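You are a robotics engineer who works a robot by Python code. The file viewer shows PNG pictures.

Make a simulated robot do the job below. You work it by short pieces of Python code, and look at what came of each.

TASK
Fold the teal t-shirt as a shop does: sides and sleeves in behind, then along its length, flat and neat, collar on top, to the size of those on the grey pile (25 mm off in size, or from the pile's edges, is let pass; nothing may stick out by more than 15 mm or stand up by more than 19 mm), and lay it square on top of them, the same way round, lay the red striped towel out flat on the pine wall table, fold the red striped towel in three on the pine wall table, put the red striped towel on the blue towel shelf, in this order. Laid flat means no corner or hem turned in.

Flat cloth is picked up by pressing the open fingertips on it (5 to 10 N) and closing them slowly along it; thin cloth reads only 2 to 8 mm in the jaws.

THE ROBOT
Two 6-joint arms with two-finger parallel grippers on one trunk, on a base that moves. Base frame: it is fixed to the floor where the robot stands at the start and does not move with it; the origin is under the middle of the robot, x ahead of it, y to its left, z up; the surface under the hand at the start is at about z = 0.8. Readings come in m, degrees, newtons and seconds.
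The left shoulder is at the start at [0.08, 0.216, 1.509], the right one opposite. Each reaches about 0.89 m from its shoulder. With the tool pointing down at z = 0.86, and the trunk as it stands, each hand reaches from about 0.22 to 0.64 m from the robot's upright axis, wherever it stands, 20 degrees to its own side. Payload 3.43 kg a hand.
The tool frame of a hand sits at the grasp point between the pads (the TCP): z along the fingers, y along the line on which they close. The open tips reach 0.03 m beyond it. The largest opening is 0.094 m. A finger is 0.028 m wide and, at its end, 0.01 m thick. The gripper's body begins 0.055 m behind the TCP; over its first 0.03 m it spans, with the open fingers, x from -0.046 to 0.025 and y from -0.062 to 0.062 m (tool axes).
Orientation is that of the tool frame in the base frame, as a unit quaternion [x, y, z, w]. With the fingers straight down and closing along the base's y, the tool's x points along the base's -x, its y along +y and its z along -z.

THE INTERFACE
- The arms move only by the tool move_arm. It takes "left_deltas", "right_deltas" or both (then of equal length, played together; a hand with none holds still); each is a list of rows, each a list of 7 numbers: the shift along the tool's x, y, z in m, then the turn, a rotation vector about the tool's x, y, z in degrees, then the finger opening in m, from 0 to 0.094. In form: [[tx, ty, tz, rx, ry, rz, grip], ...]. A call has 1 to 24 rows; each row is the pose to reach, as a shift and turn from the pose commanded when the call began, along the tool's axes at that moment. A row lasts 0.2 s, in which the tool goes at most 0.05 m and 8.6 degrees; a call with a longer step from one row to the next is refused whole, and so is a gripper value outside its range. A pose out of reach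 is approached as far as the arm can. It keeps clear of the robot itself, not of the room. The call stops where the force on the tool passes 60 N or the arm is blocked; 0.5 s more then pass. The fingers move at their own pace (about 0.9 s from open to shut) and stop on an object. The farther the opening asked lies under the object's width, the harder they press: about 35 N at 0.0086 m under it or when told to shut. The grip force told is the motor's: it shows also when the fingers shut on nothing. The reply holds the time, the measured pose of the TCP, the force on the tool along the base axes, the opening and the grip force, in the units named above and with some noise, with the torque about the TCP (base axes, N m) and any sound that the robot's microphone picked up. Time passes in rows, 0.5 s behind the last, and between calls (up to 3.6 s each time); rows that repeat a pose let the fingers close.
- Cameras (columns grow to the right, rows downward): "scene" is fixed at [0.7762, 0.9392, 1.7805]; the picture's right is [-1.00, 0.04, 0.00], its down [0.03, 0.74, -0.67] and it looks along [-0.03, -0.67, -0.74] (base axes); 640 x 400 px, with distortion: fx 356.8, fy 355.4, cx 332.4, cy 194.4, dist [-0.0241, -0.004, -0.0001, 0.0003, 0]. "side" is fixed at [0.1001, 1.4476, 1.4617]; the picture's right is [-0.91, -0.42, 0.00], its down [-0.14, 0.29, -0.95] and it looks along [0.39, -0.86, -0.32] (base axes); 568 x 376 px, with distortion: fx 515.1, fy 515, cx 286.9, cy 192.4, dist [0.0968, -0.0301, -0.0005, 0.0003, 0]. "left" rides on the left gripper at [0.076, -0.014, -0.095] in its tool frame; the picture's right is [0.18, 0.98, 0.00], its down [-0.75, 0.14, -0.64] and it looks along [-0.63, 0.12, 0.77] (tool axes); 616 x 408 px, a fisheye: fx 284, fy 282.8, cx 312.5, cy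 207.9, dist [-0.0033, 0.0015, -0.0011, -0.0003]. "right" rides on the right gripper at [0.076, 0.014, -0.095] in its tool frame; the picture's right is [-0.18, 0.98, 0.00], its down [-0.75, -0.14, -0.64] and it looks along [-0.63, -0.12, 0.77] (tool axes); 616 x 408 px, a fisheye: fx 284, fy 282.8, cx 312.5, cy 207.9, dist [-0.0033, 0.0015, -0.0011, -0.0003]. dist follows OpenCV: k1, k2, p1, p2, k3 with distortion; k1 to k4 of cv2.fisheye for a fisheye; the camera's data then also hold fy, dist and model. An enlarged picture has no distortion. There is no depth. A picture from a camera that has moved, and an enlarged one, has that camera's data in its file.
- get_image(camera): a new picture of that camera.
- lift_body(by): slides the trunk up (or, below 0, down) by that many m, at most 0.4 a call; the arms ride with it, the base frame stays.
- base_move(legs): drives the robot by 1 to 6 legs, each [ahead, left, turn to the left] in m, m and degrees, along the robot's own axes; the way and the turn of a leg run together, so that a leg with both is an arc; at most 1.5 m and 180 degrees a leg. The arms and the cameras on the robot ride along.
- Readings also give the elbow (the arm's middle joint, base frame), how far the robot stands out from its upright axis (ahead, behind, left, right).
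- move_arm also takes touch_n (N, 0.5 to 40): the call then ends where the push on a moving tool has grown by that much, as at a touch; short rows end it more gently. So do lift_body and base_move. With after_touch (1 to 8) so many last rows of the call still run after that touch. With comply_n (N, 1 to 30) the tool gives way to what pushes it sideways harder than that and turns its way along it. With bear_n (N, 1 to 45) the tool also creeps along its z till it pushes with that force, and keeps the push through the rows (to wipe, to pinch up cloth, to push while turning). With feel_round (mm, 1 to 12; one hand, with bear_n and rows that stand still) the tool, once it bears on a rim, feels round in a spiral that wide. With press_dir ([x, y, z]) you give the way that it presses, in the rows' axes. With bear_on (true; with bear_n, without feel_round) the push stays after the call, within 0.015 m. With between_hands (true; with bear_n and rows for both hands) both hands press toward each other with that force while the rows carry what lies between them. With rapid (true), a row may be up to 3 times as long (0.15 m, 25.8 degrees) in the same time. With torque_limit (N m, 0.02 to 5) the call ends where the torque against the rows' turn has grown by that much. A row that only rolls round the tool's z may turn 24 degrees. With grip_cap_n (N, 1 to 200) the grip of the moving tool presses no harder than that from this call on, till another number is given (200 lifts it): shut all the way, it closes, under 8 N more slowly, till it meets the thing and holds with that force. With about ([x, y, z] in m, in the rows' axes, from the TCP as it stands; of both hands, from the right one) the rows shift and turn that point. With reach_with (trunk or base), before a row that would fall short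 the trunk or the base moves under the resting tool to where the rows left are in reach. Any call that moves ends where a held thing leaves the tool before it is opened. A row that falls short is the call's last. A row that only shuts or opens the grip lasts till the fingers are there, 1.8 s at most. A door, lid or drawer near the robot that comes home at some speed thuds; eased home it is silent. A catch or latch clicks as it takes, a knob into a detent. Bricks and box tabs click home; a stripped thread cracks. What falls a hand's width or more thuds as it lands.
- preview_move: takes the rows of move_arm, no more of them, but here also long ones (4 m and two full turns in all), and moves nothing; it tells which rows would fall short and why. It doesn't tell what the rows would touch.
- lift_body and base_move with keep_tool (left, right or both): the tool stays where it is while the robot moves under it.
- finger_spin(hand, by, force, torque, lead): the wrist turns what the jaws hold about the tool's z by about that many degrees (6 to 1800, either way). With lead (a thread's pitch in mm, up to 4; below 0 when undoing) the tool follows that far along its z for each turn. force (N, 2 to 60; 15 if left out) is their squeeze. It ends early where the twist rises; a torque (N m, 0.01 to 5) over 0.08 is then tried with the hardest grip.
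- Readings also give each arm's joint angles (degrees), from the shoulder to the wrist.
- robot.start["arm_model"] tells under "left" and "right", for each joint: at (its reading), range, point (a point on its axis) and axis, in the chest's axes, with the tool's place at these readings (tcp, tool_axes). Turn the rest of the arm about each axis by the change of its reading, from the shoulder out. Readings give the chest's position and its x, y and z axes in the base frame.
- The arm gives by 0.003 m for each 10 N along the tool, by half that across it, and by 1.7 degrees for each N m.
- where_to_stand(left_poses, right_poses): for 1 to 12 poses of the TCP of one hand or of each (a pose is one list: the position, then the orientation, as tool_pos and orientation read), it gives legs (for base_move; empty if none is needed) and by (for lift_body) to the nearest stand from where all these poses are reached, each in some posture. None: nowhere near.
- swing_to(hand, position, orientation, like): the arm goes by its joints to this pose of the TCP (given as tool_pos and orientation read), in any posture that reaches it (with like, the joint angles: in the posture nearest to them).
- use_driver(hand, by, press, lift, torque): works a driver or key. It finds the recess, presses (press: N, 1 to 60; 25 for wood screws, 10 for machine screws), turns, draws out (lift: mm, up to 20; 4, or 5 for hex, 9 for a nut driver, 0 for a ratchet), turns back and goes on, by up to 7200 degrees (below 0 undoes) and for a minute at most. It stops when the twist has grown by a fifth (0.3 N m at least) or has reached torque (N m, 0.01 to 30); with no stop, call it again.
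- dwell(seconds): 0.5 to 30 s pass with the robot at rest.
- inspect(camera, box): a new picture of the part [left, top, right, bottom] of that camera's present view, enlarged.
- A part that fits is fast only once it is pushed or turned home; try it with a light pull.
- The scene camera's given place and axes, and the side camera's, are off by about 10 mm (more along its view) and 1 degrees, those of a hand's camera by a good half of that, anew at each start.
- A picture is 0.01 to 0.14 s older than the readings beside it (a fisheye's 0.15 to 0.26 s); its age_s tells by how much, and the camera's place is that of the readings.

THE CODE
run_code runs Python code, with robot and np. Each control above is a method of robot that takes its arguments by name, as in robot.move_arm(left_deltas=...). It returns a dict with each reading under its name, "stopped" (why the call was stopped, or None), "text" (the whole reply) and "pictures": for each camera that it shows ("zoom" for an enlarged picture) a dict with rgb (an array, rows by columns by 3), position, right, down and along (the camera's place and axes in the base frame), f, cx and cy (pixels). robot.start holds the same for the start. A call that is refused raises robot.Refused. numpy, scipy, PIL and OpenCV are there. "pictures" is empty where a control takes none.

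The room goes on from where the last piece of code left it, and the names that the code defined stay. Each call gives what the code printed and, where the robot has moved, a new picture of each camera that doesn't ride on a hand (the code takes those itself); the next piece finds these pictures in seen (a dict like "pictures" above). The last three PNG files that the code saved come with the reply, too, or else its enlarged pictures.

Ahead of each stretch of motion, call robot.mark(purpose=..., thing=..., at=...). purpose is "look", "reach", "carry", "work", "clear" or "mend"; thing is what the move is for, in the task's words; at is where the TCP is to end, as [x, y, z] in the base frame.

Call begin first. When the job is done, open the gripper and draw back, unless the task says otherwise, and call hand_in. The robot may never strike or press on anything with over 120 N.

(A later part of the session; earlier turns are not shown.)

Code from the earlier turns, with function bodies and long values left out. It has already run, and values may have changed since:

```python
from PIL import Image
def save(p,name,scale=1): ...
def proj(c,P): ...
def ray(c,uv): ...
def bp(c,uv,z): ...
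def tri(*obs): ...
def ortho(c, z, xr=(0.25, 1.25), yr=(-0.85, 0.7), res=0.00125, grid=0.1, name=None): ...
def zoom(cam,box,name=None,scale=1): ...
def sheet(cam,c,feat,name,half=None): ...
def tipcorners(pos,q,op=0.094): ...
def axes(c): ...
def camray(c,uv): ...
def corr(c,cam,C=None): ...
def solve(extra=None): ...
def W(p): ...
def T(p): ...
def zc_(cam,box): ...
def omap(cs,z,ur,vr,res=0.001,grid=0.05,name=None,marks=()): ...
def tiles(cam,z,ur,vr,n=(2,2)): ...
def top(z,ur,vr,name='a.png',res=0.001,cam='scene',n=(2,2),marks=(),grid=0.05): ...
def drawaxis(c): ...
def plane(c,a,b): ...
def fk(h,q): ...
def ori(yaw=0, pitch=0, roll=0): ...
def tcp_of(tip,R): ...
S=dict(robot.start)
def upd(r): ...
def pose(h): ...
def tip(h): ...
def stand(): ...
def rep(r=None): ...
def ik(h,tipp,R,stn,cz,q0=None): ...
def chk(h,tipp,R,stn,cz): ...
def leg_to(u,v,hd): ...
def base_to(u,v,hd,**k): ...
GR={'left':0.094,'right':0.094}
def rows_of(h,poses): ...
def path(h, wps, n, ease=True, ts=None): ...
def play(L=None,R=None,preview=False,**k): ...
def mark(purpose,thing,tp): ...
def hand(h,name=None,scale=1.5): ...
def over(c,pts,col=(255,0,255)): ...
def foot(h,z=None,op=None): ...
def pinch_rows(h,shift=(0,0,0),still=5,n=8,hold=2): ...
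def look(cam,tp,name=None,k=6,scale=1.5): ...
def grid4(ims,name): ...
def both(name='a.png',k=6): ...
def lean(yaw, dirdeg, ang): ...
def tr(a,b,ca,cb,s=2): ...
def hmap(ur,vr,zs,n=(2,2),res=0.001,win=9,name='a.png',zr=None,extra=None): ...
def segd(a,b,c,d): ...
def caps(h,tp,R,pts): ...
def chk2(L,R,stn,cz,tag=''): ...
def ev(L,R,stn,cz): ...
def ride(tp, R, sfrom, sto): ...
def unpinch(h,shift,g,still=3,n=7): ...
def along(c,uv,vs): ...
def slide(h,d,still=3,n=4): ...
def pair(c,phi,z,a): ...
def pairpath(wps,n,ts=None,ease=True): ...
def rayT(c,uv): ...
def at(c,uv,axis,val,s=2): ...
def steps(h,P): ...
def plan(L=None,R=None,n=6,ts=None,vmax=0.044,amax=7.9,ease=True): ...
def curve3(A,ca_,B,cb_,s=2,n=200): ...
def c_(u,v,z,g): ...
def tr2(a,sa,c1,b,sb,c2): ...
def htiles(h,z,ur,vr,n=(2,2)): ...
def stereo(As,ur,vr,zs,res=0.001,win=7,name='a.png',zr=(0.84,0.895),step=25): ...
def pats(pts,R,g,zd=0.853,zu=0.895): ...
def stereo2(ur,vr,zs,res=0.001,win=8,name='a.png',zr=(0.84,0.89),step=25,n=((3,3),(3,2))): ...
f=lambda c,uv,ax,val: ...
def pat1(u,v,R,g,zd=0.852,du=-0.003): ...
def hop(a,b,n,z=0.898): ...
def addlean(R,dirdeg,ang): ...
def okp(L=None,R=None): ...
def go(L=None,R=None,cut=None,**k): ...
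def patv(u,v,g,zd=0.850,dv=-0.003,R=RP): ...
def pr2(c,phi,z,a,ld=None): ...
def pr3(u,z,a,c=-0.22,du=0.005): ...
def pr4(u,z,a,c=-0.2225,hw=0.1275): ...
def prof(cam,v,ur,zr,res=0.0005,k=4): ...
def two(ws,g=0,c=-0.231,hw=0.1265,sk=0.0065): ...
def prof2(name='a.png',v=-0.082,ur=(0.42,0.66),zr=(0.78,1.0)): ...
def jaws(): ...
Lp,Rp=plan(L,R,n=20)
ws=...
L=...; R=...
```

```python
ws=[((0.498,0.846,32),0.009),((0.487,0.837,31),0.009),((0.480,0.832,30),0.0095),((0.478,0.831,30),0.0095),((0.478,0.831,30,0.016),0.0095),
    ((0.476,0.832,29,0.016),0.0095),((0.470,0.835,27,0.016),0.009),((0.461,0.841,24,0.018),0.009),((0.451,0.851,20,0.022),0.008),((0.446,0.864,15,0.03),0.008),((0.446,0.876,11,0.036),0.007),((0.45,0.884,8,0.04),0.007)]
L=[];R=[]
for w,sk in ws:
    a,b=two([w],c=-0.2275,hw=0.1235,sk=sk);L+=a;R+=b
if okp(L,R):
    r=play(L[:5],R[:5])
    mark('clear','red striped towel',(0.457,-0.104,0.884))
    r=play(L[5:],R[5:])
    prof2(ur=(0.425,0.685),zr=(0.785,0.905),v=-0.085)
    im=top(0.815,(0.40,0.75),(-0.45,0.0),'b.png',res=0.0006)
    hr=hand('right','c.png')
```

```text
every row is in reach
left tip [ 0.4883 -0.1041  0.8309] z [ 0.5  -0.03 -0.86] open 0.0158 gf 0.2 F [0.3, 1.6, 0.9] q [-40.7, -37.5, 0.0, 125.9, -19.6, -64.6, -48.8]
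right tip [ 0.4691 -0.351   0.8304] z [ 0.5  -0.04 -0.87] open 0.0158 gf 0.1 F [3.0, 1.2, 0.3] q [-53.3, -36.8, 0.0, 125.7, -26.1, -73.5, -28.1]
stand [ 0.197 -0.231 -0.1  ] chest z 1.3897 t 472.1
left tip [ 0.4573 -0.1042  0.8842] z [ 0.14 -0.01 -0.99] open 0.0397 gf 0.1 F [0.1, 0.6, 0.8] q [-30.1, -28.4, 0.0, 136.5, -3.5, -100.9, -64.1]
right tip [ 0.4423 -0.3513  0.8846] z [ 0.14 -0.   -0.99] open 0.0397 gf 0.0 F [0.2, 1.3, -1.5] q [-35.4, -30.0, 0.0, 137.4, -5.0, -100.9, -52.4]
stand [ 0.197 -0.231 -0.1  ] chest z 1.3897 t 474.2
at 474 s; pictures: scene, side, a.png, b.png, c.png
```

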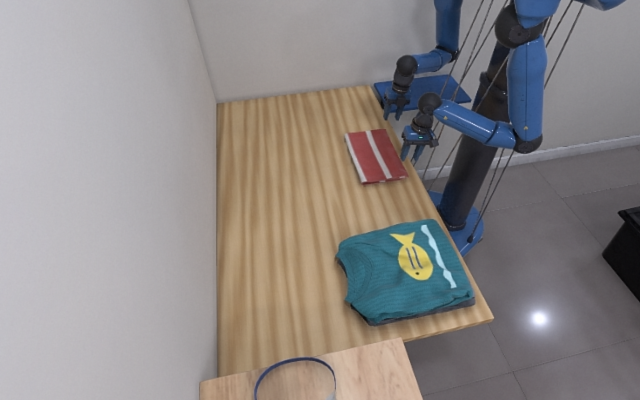

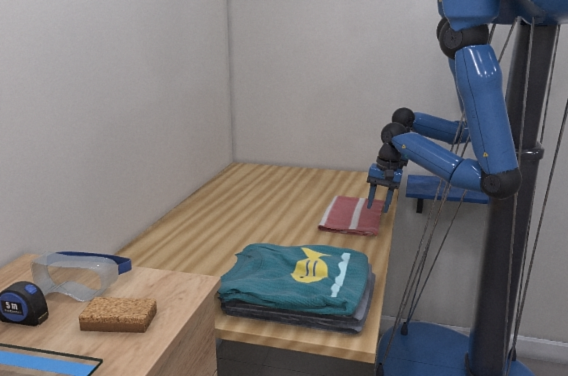

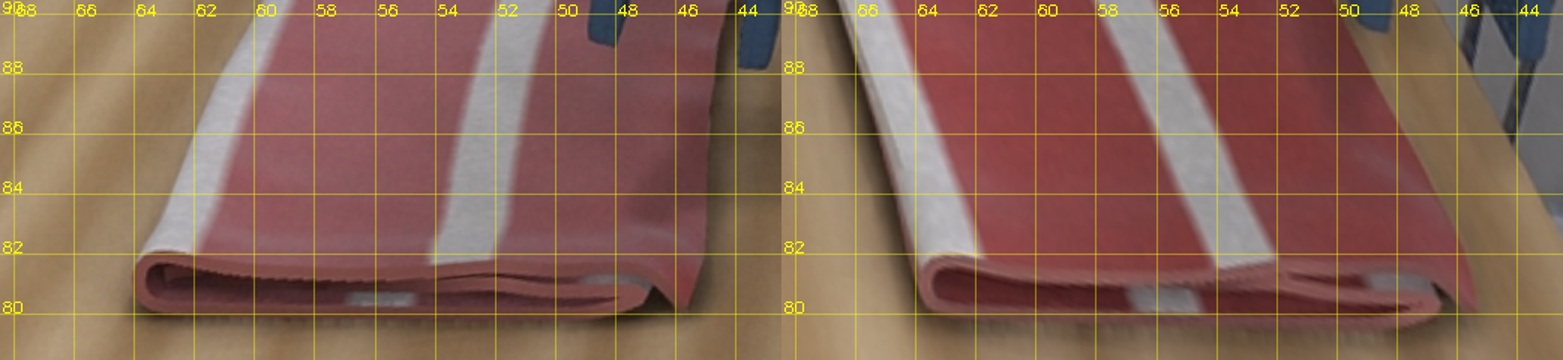

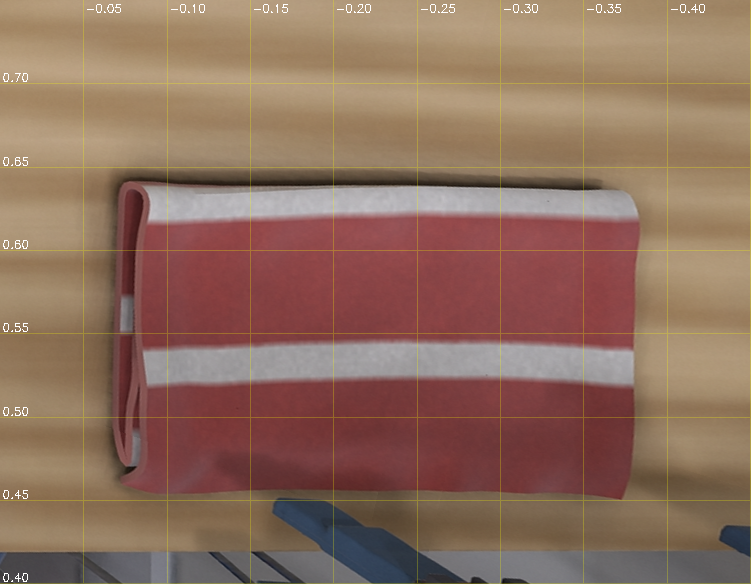

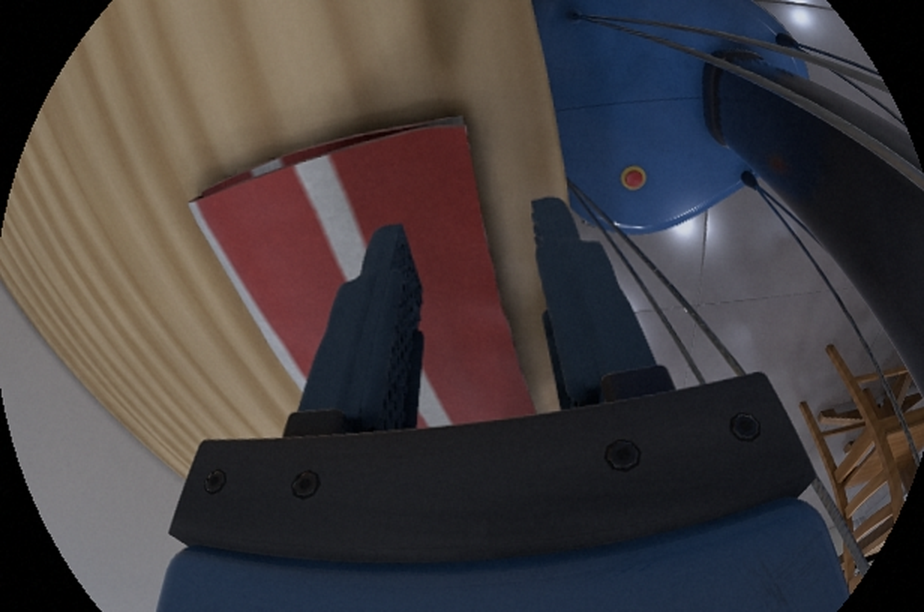

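```python
upd(robot.dwell(seconds=1.5))
z=look('side',(0.545,-0.22,0.81),'a.png',k=6,scale=1.8)
z=look('scene',(0.545,-0.22,0.81),'b.png',k=6,scale=1.6)
hl=hand('left','c.png')
print(S['text'][-900:])
```

```text
0.0194, 0.9136]
left_orientation: [0.66, 0.748, 0.052, 0.047]
left_force: [0.2, 0.6, 0.7]
left_mean force: [0.21, 0.5, 0.73]
left_torque: [-0.02, -0.02, -0.13]
left_opening: 0.0397
left_finger_force: 0.1
left_joint angles: [-30.1, -28.4, 0.0, 136.5, -3.5, -100.8, -64.1]
left_elbow: [0.141, 0.083, 1.054]
right_tool_pos: [0.4949, -0.2654, 0.9141]
right_orientation: [0.748, -0.66, 0.046, -0.055]
right_force: [0.3, 1.3, -1.5]
right_mean force: [0.29, 1.32, -1.52]
right_torque: [-0.05, -0.1, -0.06]
right_opening: 0.0397
right_finger_force: 0.0
right_joint angles: [-35.5, -30.0, 0.0, 137.4, -5.1, -100.8, -52.4]
right_elbow: [0.248, -0.496, 1.058]
trunk travel left (down, up): [-0.721, 0.119]
robot x, y, heading: [0.2354, -0.1916, 10.4]
stands out: [0.3, 0.41, 0.37, 0.38]
chest position: [0.2334, -0.191, 1.3897]
chest axes: [[0.9832, 0.1827, -0.0001], [-0.1827, 0.9832, 0.0], [0.0001, 0.0, 1.0]]
at 476 s; pictures: scene, side, a.png, b.png, c.png
```

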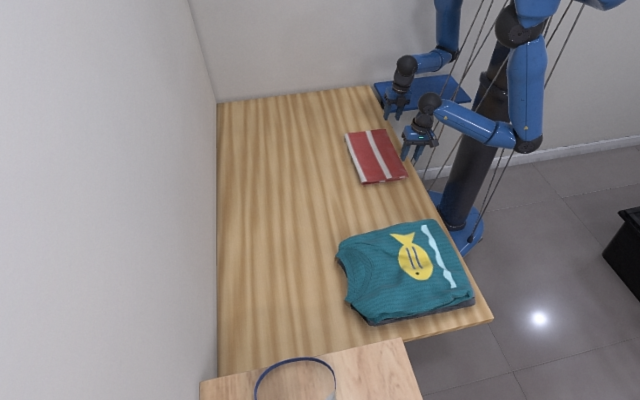

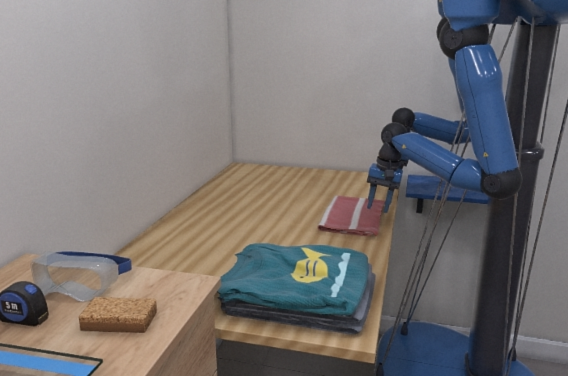

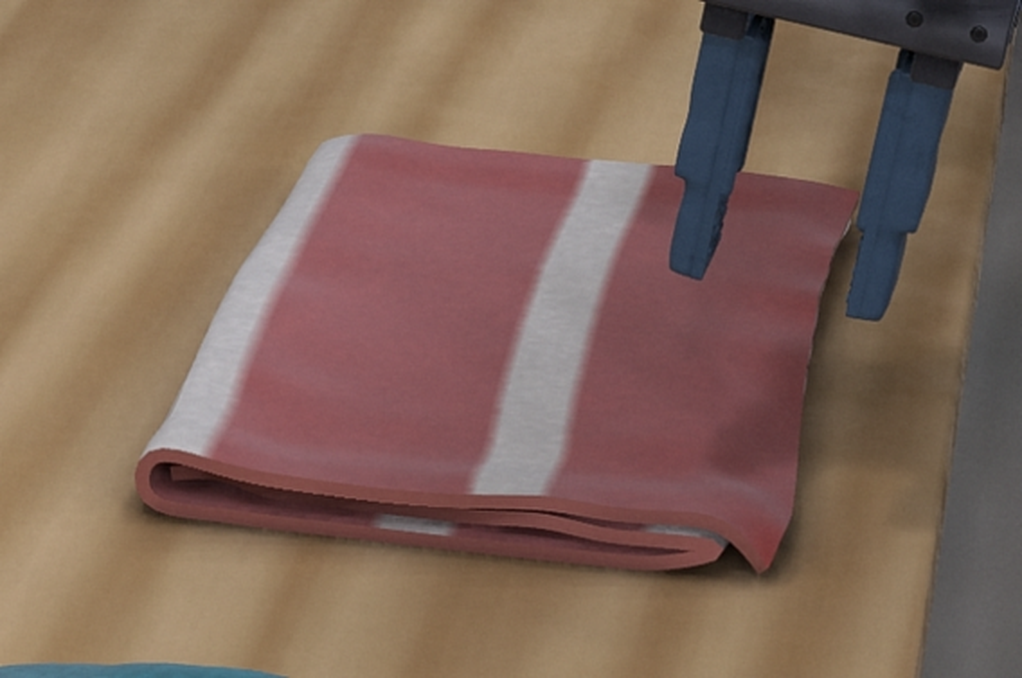

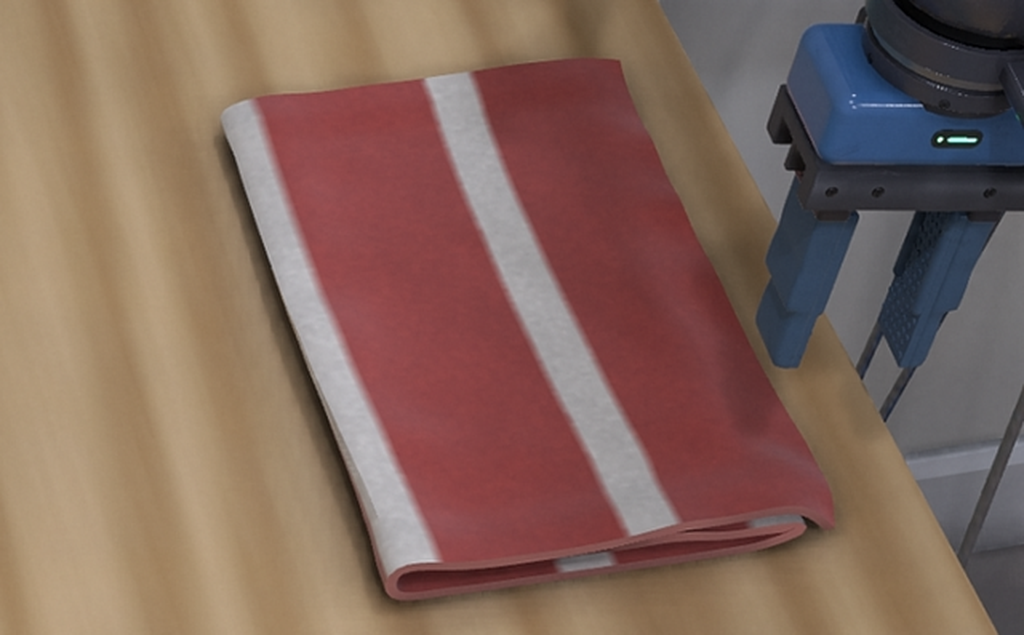

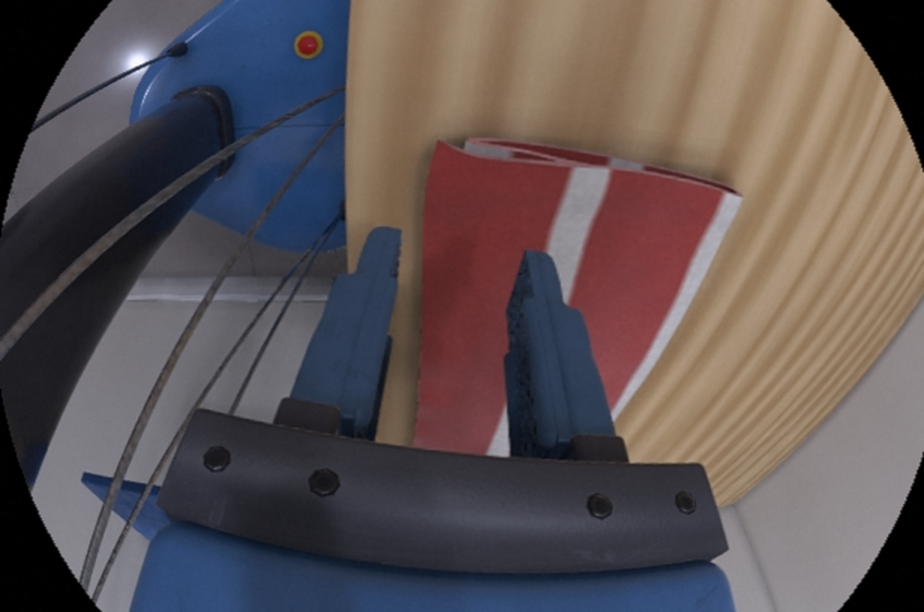

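```python
print('L hem',at(hl,(426,210),2,0.814,1.5),at(hl,(421,300),2,0.814,1.5),'spine',at(hl,(465,146),2,0.807,1.5),'far',at(hl,(742,196),2,0.812,1.5))
print('R hem',at(hr,(466,128),2,0.818,1.5),at(hr,(481,210),2,0.818,1.5),at(hr,(505,315),2,0.816,1.5),'spine',at(hr,(465,118),2,0.807,1.5),'far',at(hr,(189,203),2,0.812,1.5))
yw=-2.0
pl=np.array([0.473,-0.117,0.813]);pr_=np.array([0.4635,-0.339,0.813])
RL=lean(-90+yw,180+yw,8);RR=lean(90+yw,180+yw,8)
mark('reach','red striped towel',pl)
Lp,Rp=plan([(pl+[-0.004,0.002,0.026],RL,0.052),(pl,RL,0.052)],[(pr_+[-0.004,-0.002,0.026],RR,0.052),(pr_,RR,0.052)],n=5)
r=go(Lp,Rp)
hl=hand('left','a.png');hr=hand('right','b.png');z=look('side',(0.50,-0.15,0.82),'c.png',k=6,scale=1.6)
```

```text
L hem [ 0.4522 -0.1195  0.814 ] [ 0.4536 -0.1783  0.814 ] spine [ 0.4688 -0.0865  0.807 ] far [ 0.6486 -0.0883  0.812 ]
R hem [ 0.4468 -0.3723  0.818 ] [ 0.4501 -0.3299  0.818 ] [ 0.4526 -0.2588  0.816 ] spine [ 0.4483 -0.3744  0.807 ] far [ 0.6324 -0.3768  0.812 ]
every row is in reach
left tip [ 0.4732 -0.1171  0.8132] z [ 0.14 -0.01 -0.99] open 0.0517 gf 0.2 F [-1.1, 0.8, 1.7] q [-31.3, -25.9, 0.0, 122.3, -3.8, -89.4, -60.9]
right tip [ 0.463  -0.3389  0.8127] z [ 0.14 -0.   -0.99] open 0.0517 gf 0.0 F [0.0, 0.3, 0.0] q [-34.8, -26.9, 0.0, 122.7, -4.8, -89.3, -53.3]
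stand [ 0.197 -0.231 -0.1  ] chest z 1.3897 t 477.3
at 477 s; pictures: scene, side, a.png, b.png, c.png
```

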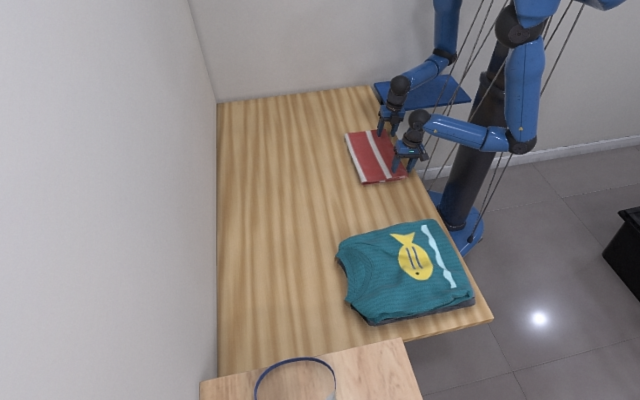

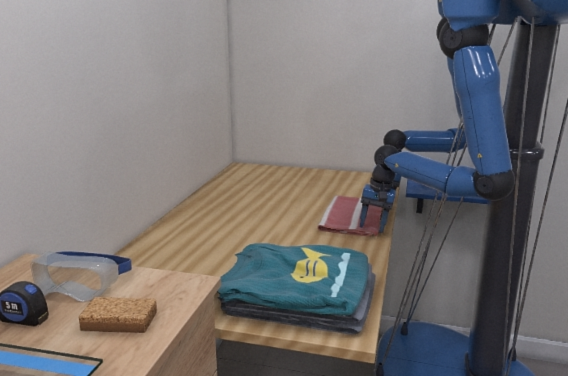

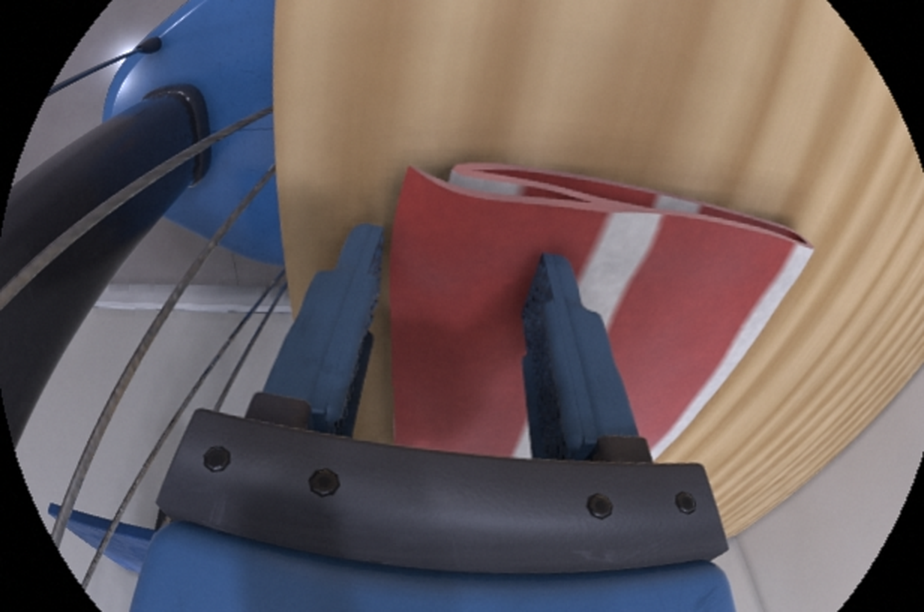

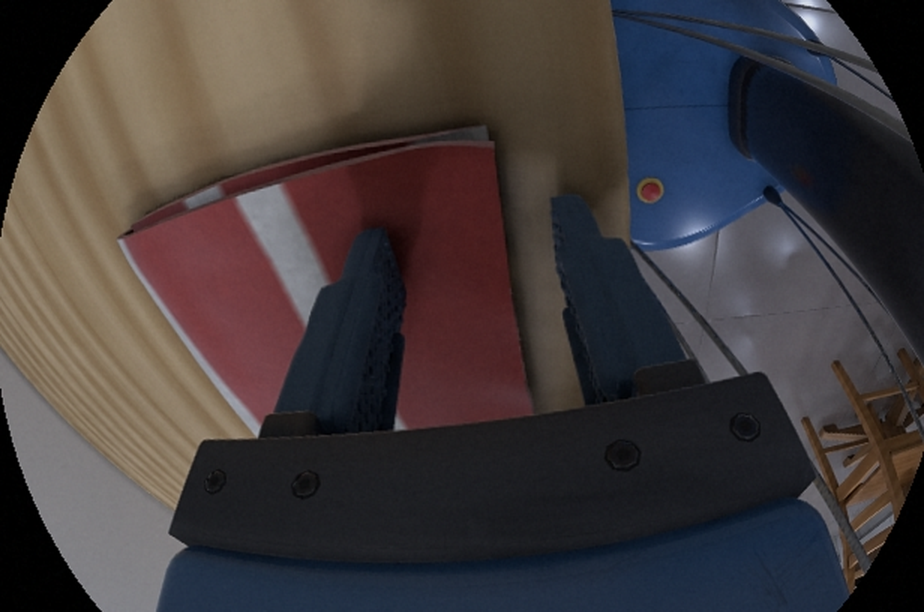

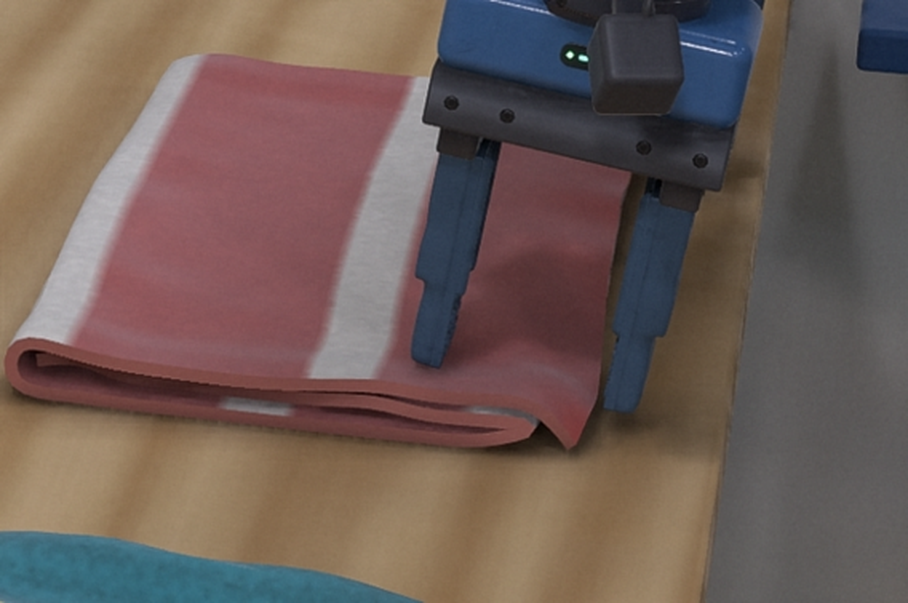

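```python
def scoop(h,g0=0.052,a0=8,still=5):
    p=tip(h);R0_=pose(h)[1];e=np.array([np.cos(np.radians(yw)),np.sin(np.radians(yw)),0])
    ax=lambda a:e*np.cos(np.radians(a))+np.array([0,0,np.sin(np.radians(a))])
    Pi=p+(g0/2+0.005)*ax(a0);o=[(p,R0_,g0)]*still
    gs=np.linspace(g0,0,11)[1:]
    for k,g in enumerate(gs):
        ga=max(0.010,min(g0,g+0.003));a=float(np.clip(np.degrees(np.arcsin(0.008/(ga+0.01))),a0,17))
        o.append((Pi-(ga/2+0.005)*ax(a),addlean(R0_,180+yw,a-a0),g))
    return o+[o[-1]]*2
Ls,Rs=scoop('left'),scoop('right')
if okp(Ls,Rs):
    r=play(Ls,Rs,bear_n=9);GR['left']=GR['right']=0
    hl=hand('left','a.png');hr=hand('right','b.png');z=look('side',(0.50,-0.15,0.82),'c.png',k=6,scale=1.6)
```

```text
every row is in reach
left tip [ 0.4938 -0.1182  0.8124] z [ 0.3  -0.01 -0.96] open 0.008 gf 32.8 F [-1.7, -0.4, 9.6] q [-33.8, -28.0, 0.0, 121.8, -9.1, -79.4, -57.7]
right tip [ 0.4848 -0.3392  0.8064] z [ 0.3  -0.01 -0.95] open 0.0124 gf 34.4 F [-2.0, 0.7, 9.0] q [-37.6, -28.5, 0.0, 121.0, -11.0, -79.2, -49.6]
stand [ 0.197 -0.231 -0.1  ] chest z 1.3897 t 481.1
at 481 s; pictures: scene, side, a.png, b.png, c.png
```

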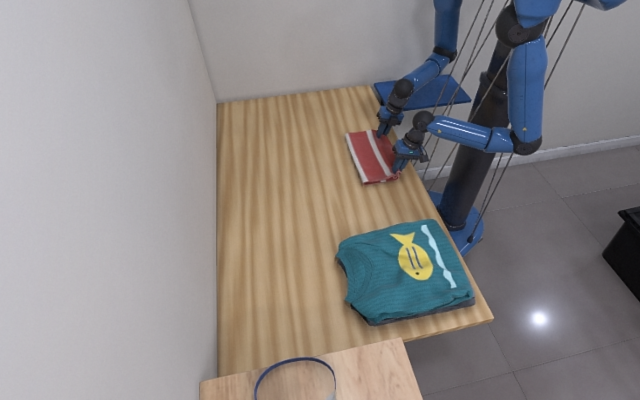

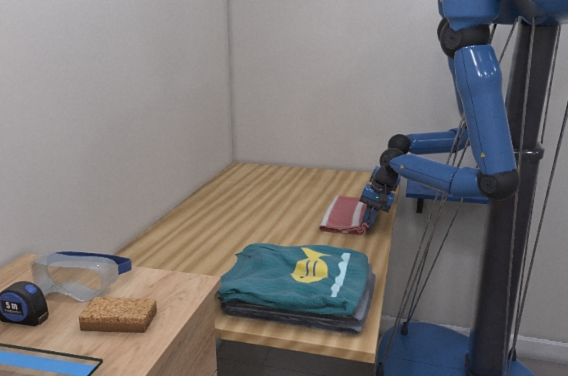

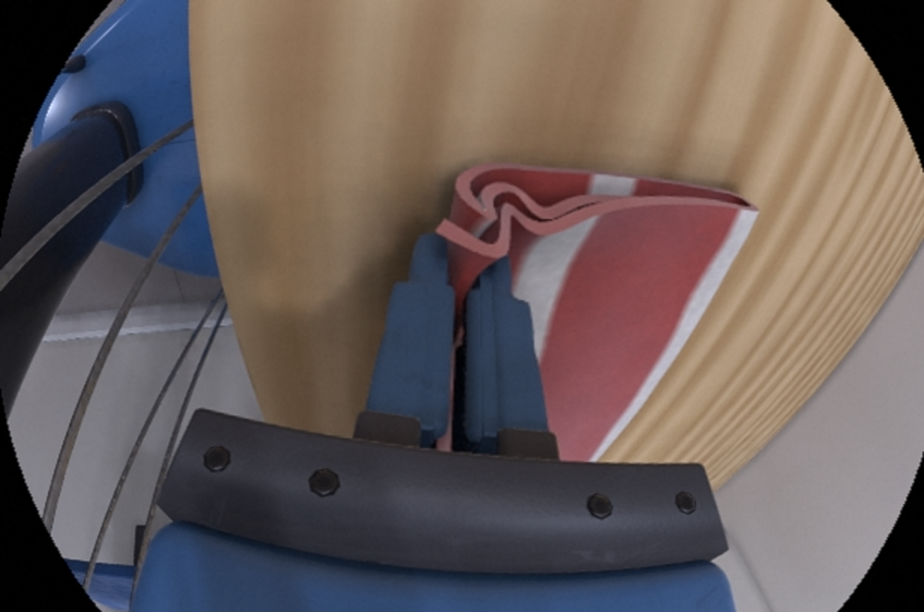

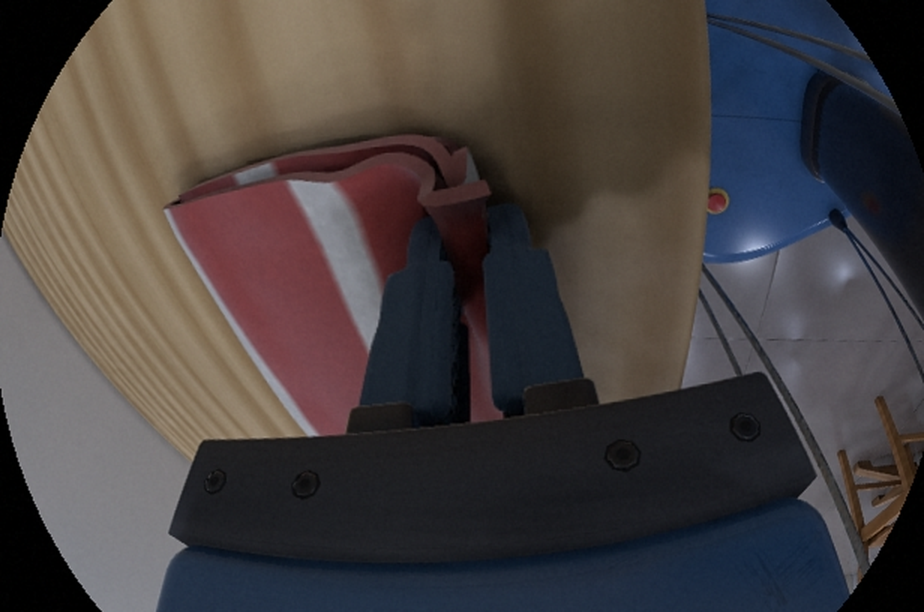

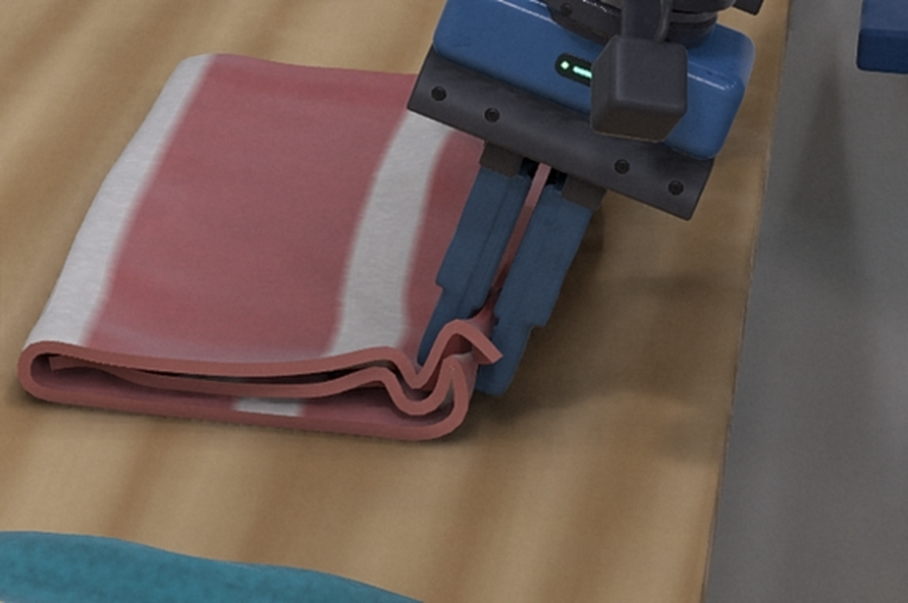

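```python
mark('carry','red striped towel',(0.29,-0.57,0.825))
pl=tip('left');pr_=tip('right');RL=pose('left')[1];RR=pose('right')[1]
tl=np.array([0.525,-0.117,0.905]);tr_=np.array([0.516,-0.340,0.902])
Lp,Rp=plan([(pl+[0.005,0,0.04],RL,0),(tl,RL,0)],[(pr_+[0.005,0,0.043],RR,0),(tr_,RR,0)],n=7)
r=go(Lp,Rp)
hl=hand('left','a.png');hr=hand('right','b.png');z=look('side',(0.55,-0.15,0.86),'c.png',k=5,scale=1.6)
```

```text
every row is in reach
left tip [ 0.5264 -0.116   0.9015] z [ 0.29 -0.01 -0.96] open 0.0076 gf 30.9 F [-0.8, -2.1, -0.4] q [-28.4, -21.5, 0.0, 134.1, -7.5, -97.5, -65.7]
right tip [ 0.5182 -0.3401  0.8981] z [ 0.29 -0.01 -0.96] open 0.012 gf 32.6 F [0.4, 2.0, -1.8] q [-31.6, -22.4, 0.0, 134.0, -9.3, -97.2, -58.7]
stand [ 0.197 -0.231 -0.1  ] chest z 1.3897 t 483.0
at 483 s; pictures: scene, side, a.png, b.png, c.png
```

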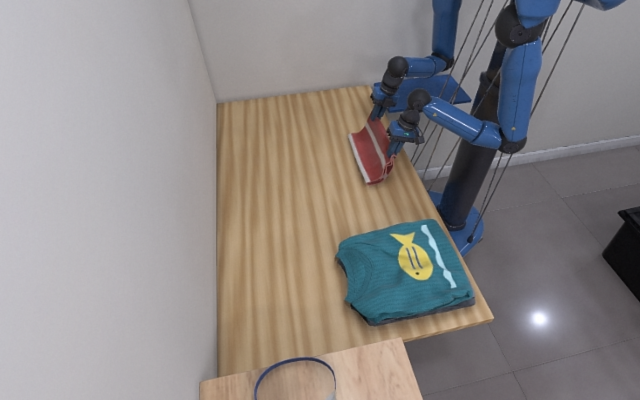

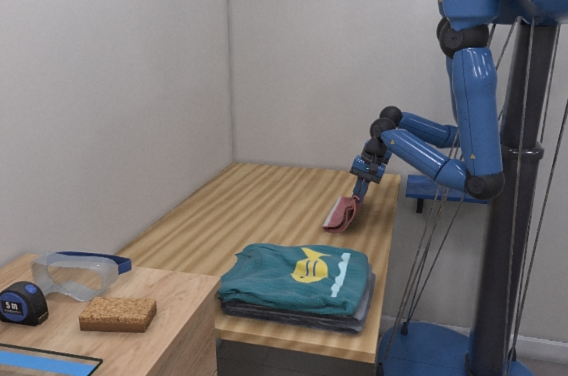

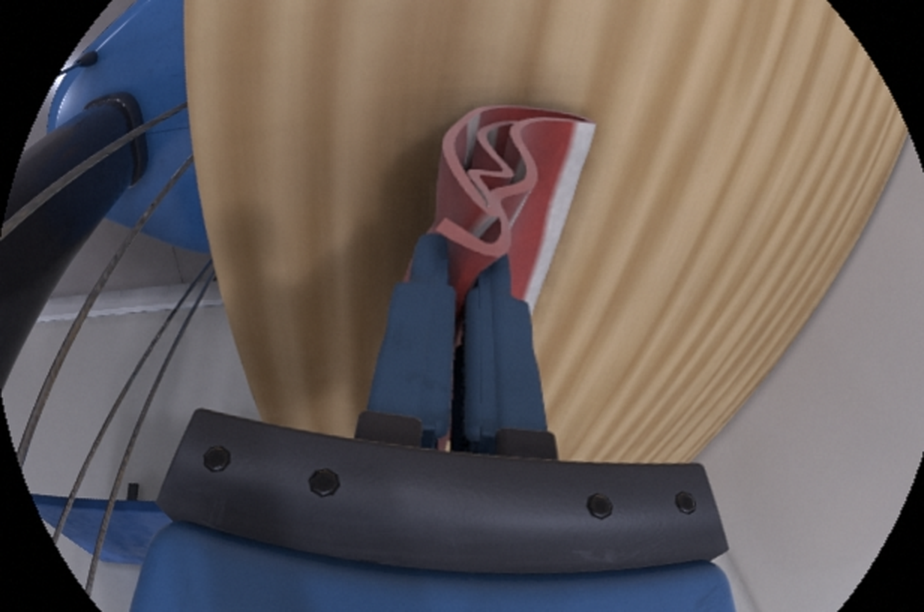

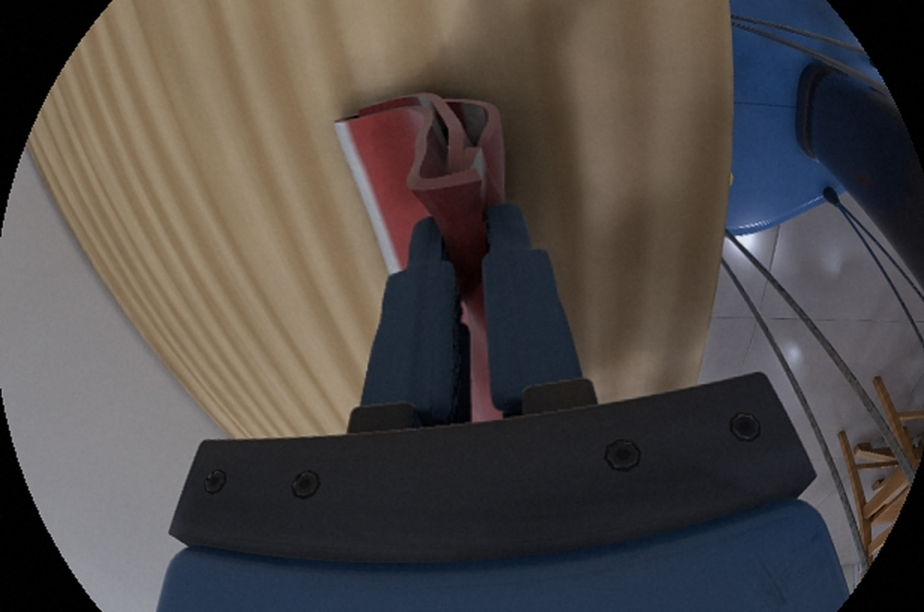

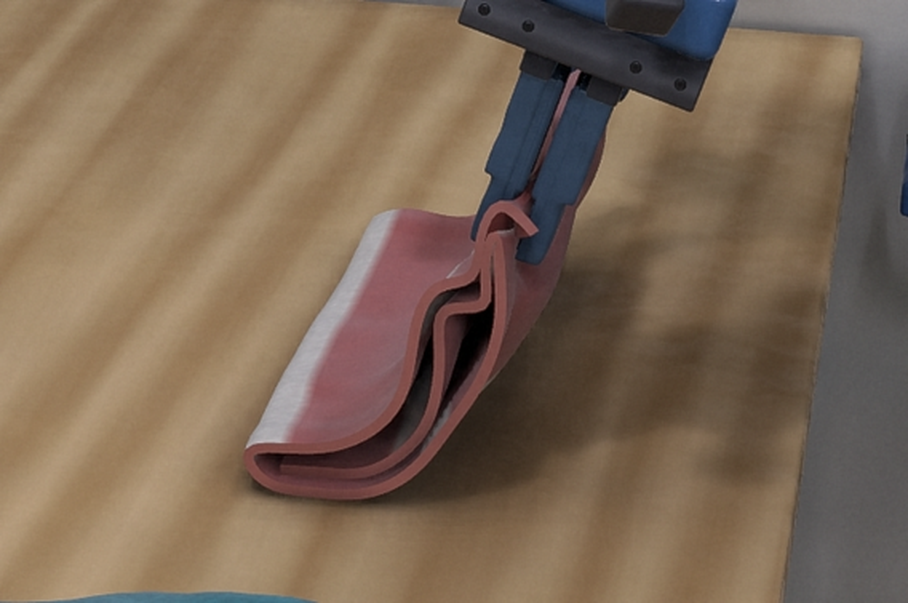

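```python
r=upd(robot.lift_body(by=0.115));rep(r)
z=look('side',(0.54,-0.15,0.92),'c.png',k=4,scale=1.6)
hr=hand('right','b.png')
print(leg_to(0.172,-0.13,-90))
im=top(0.798,(-0.1,0.45),(-0.82,-0.45),'a.png',res=0.0008)
```

```text
left tip [ 0.5257 -0.116   1.0154] z [ 0.29 -0.01 -0.96] open 0.0076 gf 31.1 F [0.2, -1.3, 0.2] q [-28.5, -21.6, 0.0, 134.0, -7.5, -97.4, -65.6]
right tip [ 0.5186 -0.3399  1.0122] z [ 0.29 -0.01 -0.96] open 0.012 gf 33.3 F [1.6, 2.1, -0.9] q [-31.6, -22.3, 0.0, 133.9, -9.3, -97.1, -58.8]
stand [ 0.197 -0.231 -0.1  ] chest z 1.5041 t 485.4
[-0.09885703837009807, 0.06017713300157801, -89.9]
at 487 s; pictures: scene, side, c.png, b.png, a.png
```

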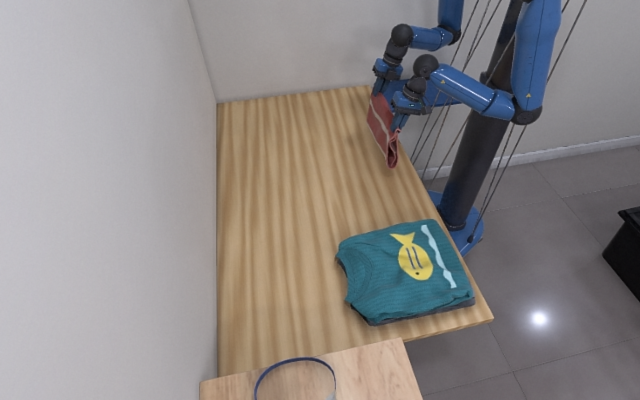

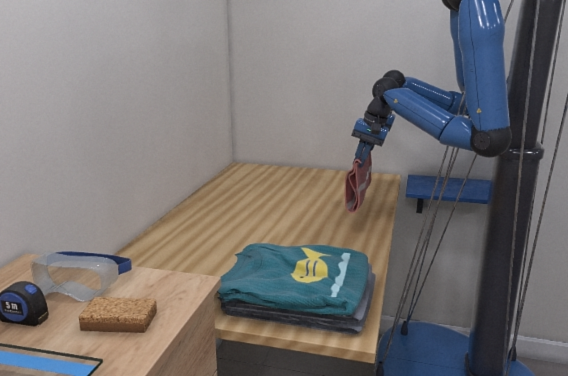

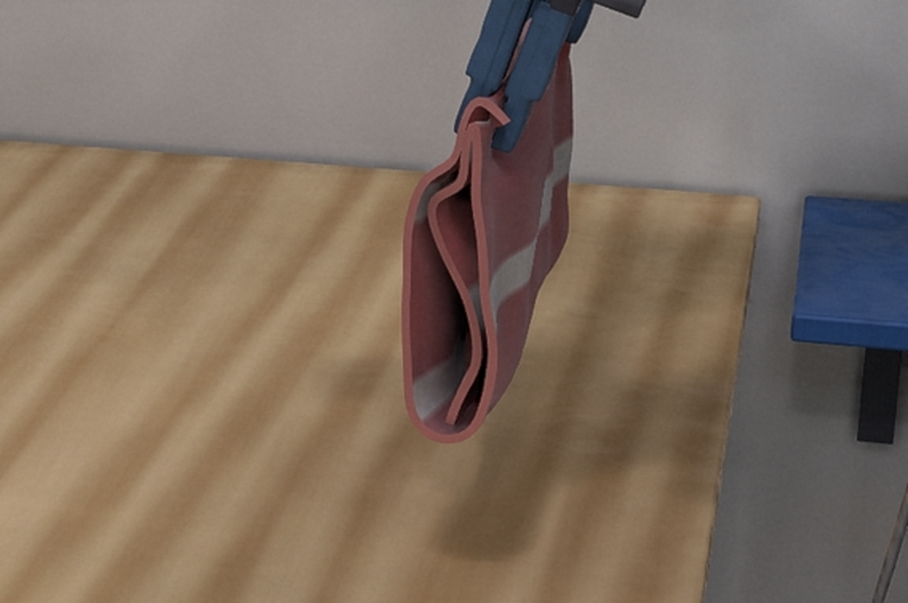

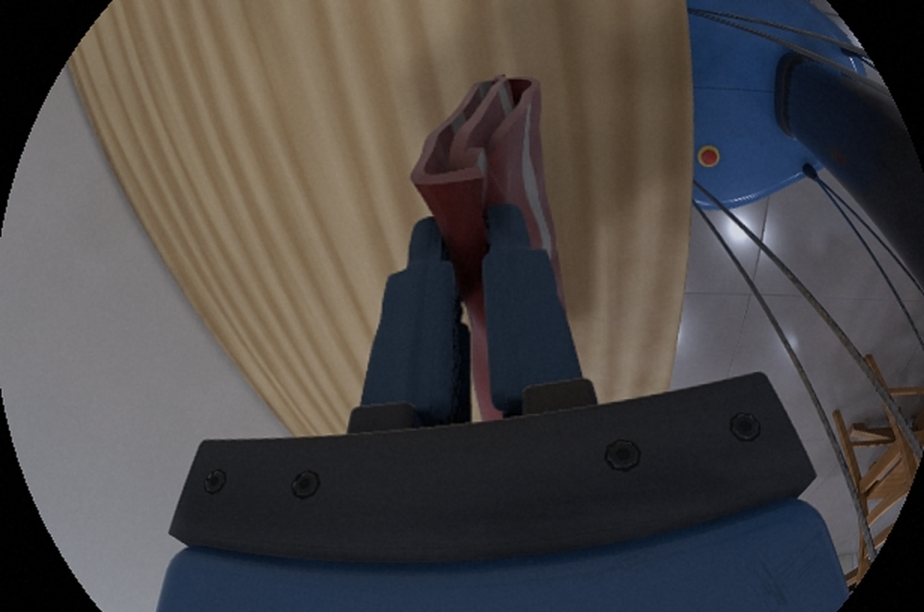

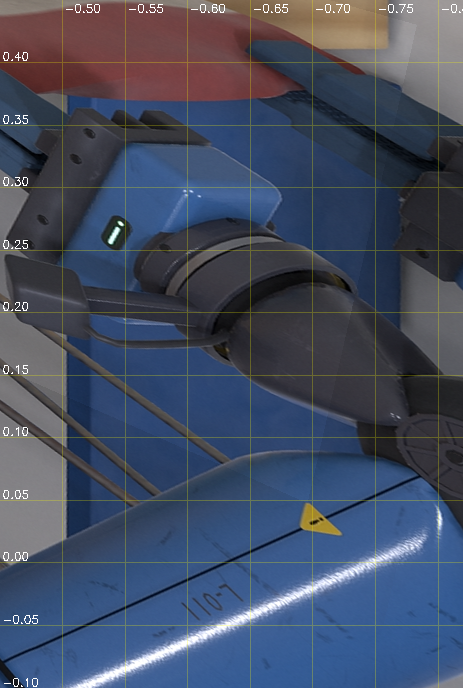

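```python
r=base_to(0.172,-0.13,-90)
hl=hand('left','a.png');hr=hand('right','b.png');z=look('side',(0.2,-0.55,0.9),'c.png',k=3,scale=1.6)
```

```text
left tip [ 0.278  -0.4617  1.016 ] z [-0.01 -0.29 -0.96] open 0.0073 gf 30.9 F [-0.5, -0.6, 1.2] q [-28.5, -21.6, 0.0, 134.1, -7.6, -97.4, -65.3]
right tip [ 0.0537 -0.4501  1.0128] z [-0.01 -0.29 -0.96] open 0.0105 gf 28.0 F [2.5, -1.4, -0.9] q [-31.5, -22.4, 0.0, 134.0, -9.2, -97.2, -58.9]
stand [  0.171  -0.126 -91.   ] chest z 1.5041 t 491.5
at 493 s; pictures: scene, side, a.png, b.png, c.png
```

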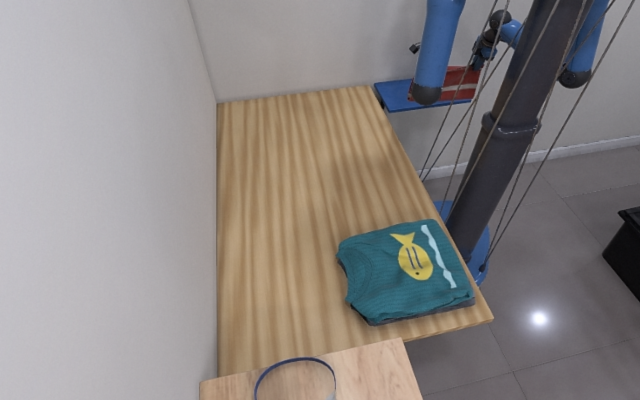

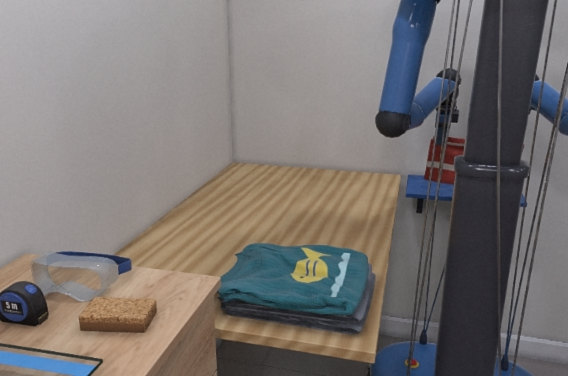

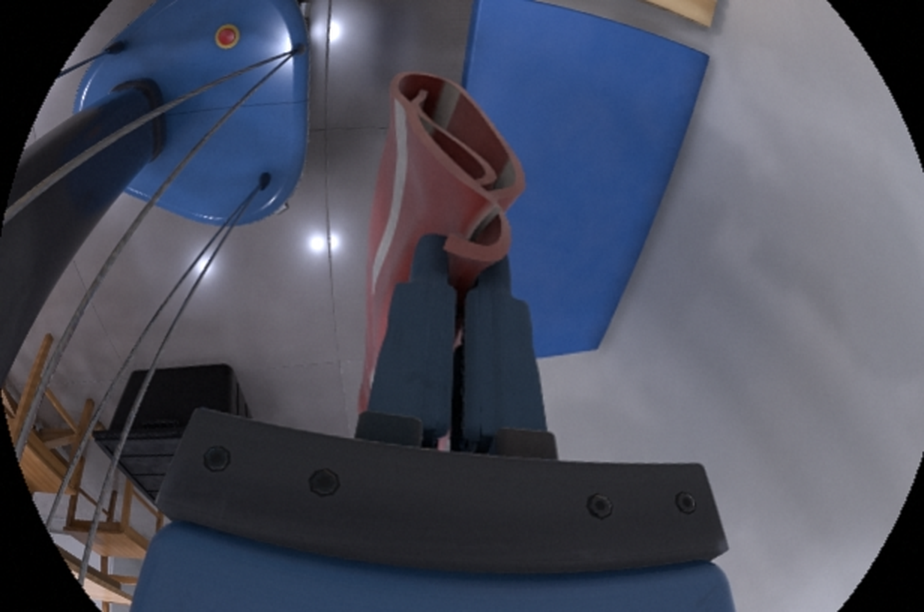

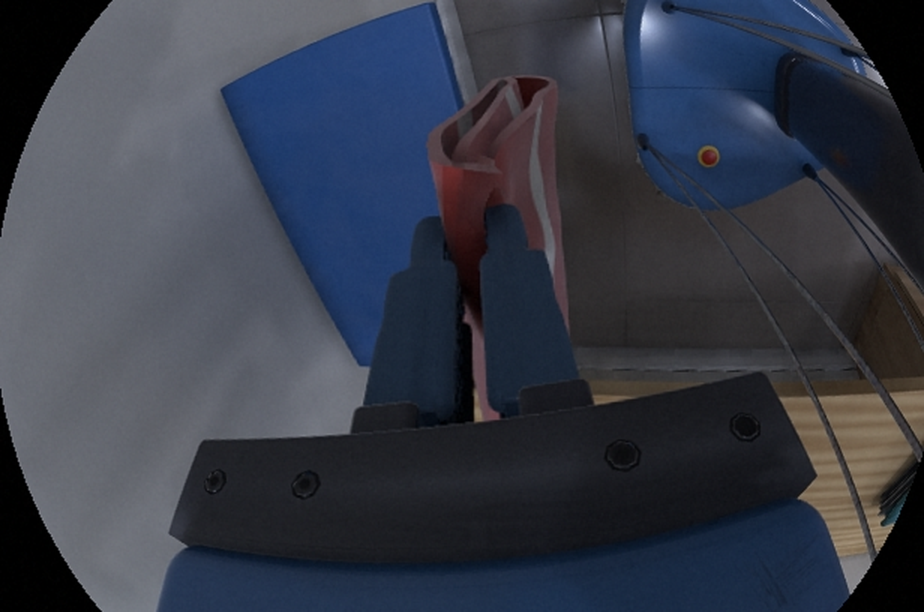

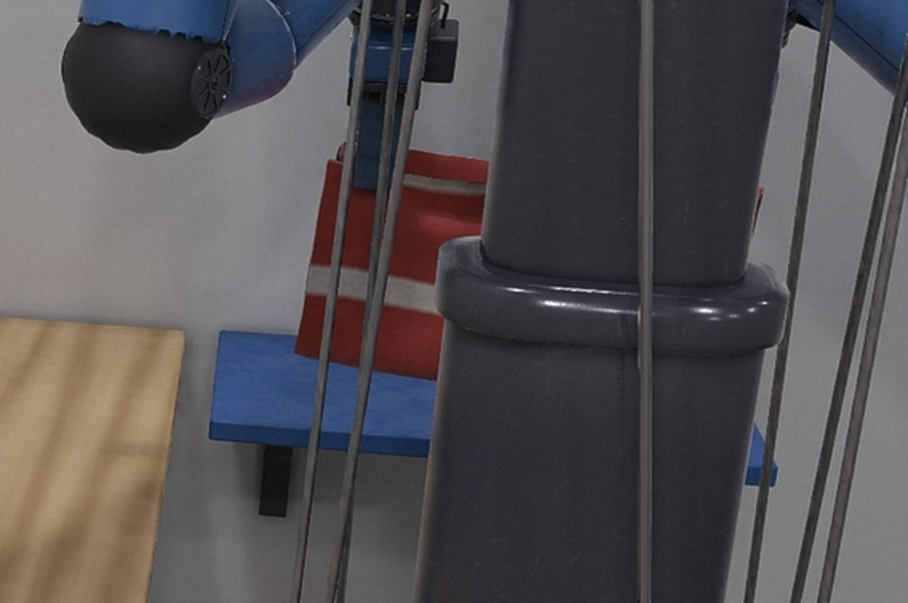

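```python
print('far-left',tr((709,56),(359,365),hl,hr,1.5),'far-right',tr((598,349),(221,89),hl,hr,1.5))
for uv in [(709,56),(598,349),(477,10),(470,70)]: print('L',at(hl,uv,2,0.798,1.5))
for uv in [(221,89),(435,3),(359,365),(457,90)]: print('R',at(hr,uv,2,0.798,1.5))
z=robot.inspect(camera='right',box=[220,30,430,170])['pictures']['zoom'];Image.fromarray(np.clip(z['rgb']*1.8,0,255).astype(np.uint8)).resize((924,612)).save('a.png')
print('packet bottom L',tr((415,74),(415,74),hl,hl,1.5) if False else '', at(hl,(412,74),0,0.316,1.5),'R',at(hr,(530,77),0,0.015,1.5))
```

```text
far-left (array([ 0.3803, -0.7727,  0.8   ]), [0.0024, 0.0024]) far-right (array([-0.0369, -0.773 ,  0.8006]), [0.0036, 0.0036])
L [ 0.3804 -0.7783  0.798 ]
L [-0.0435 -0.7812  0.798 ]
L [ 0.3641 -0.5272  0.798 ]
L [ 0.3137 -0.5291  0.798 ]
R [-0.0368 -0.7704  0.798 ]
R [-0.0353 -0.5187  0.798 ]
R [ 0.3807 -0.7714  0.798 ]
R [ 0.039  -0.5206  0.798 ]
packet bottom L  [ 0.316  -0.473   0.8515] R [ 0.015  -0.434   0.9403]
at 493 s; pictures: a.png
```

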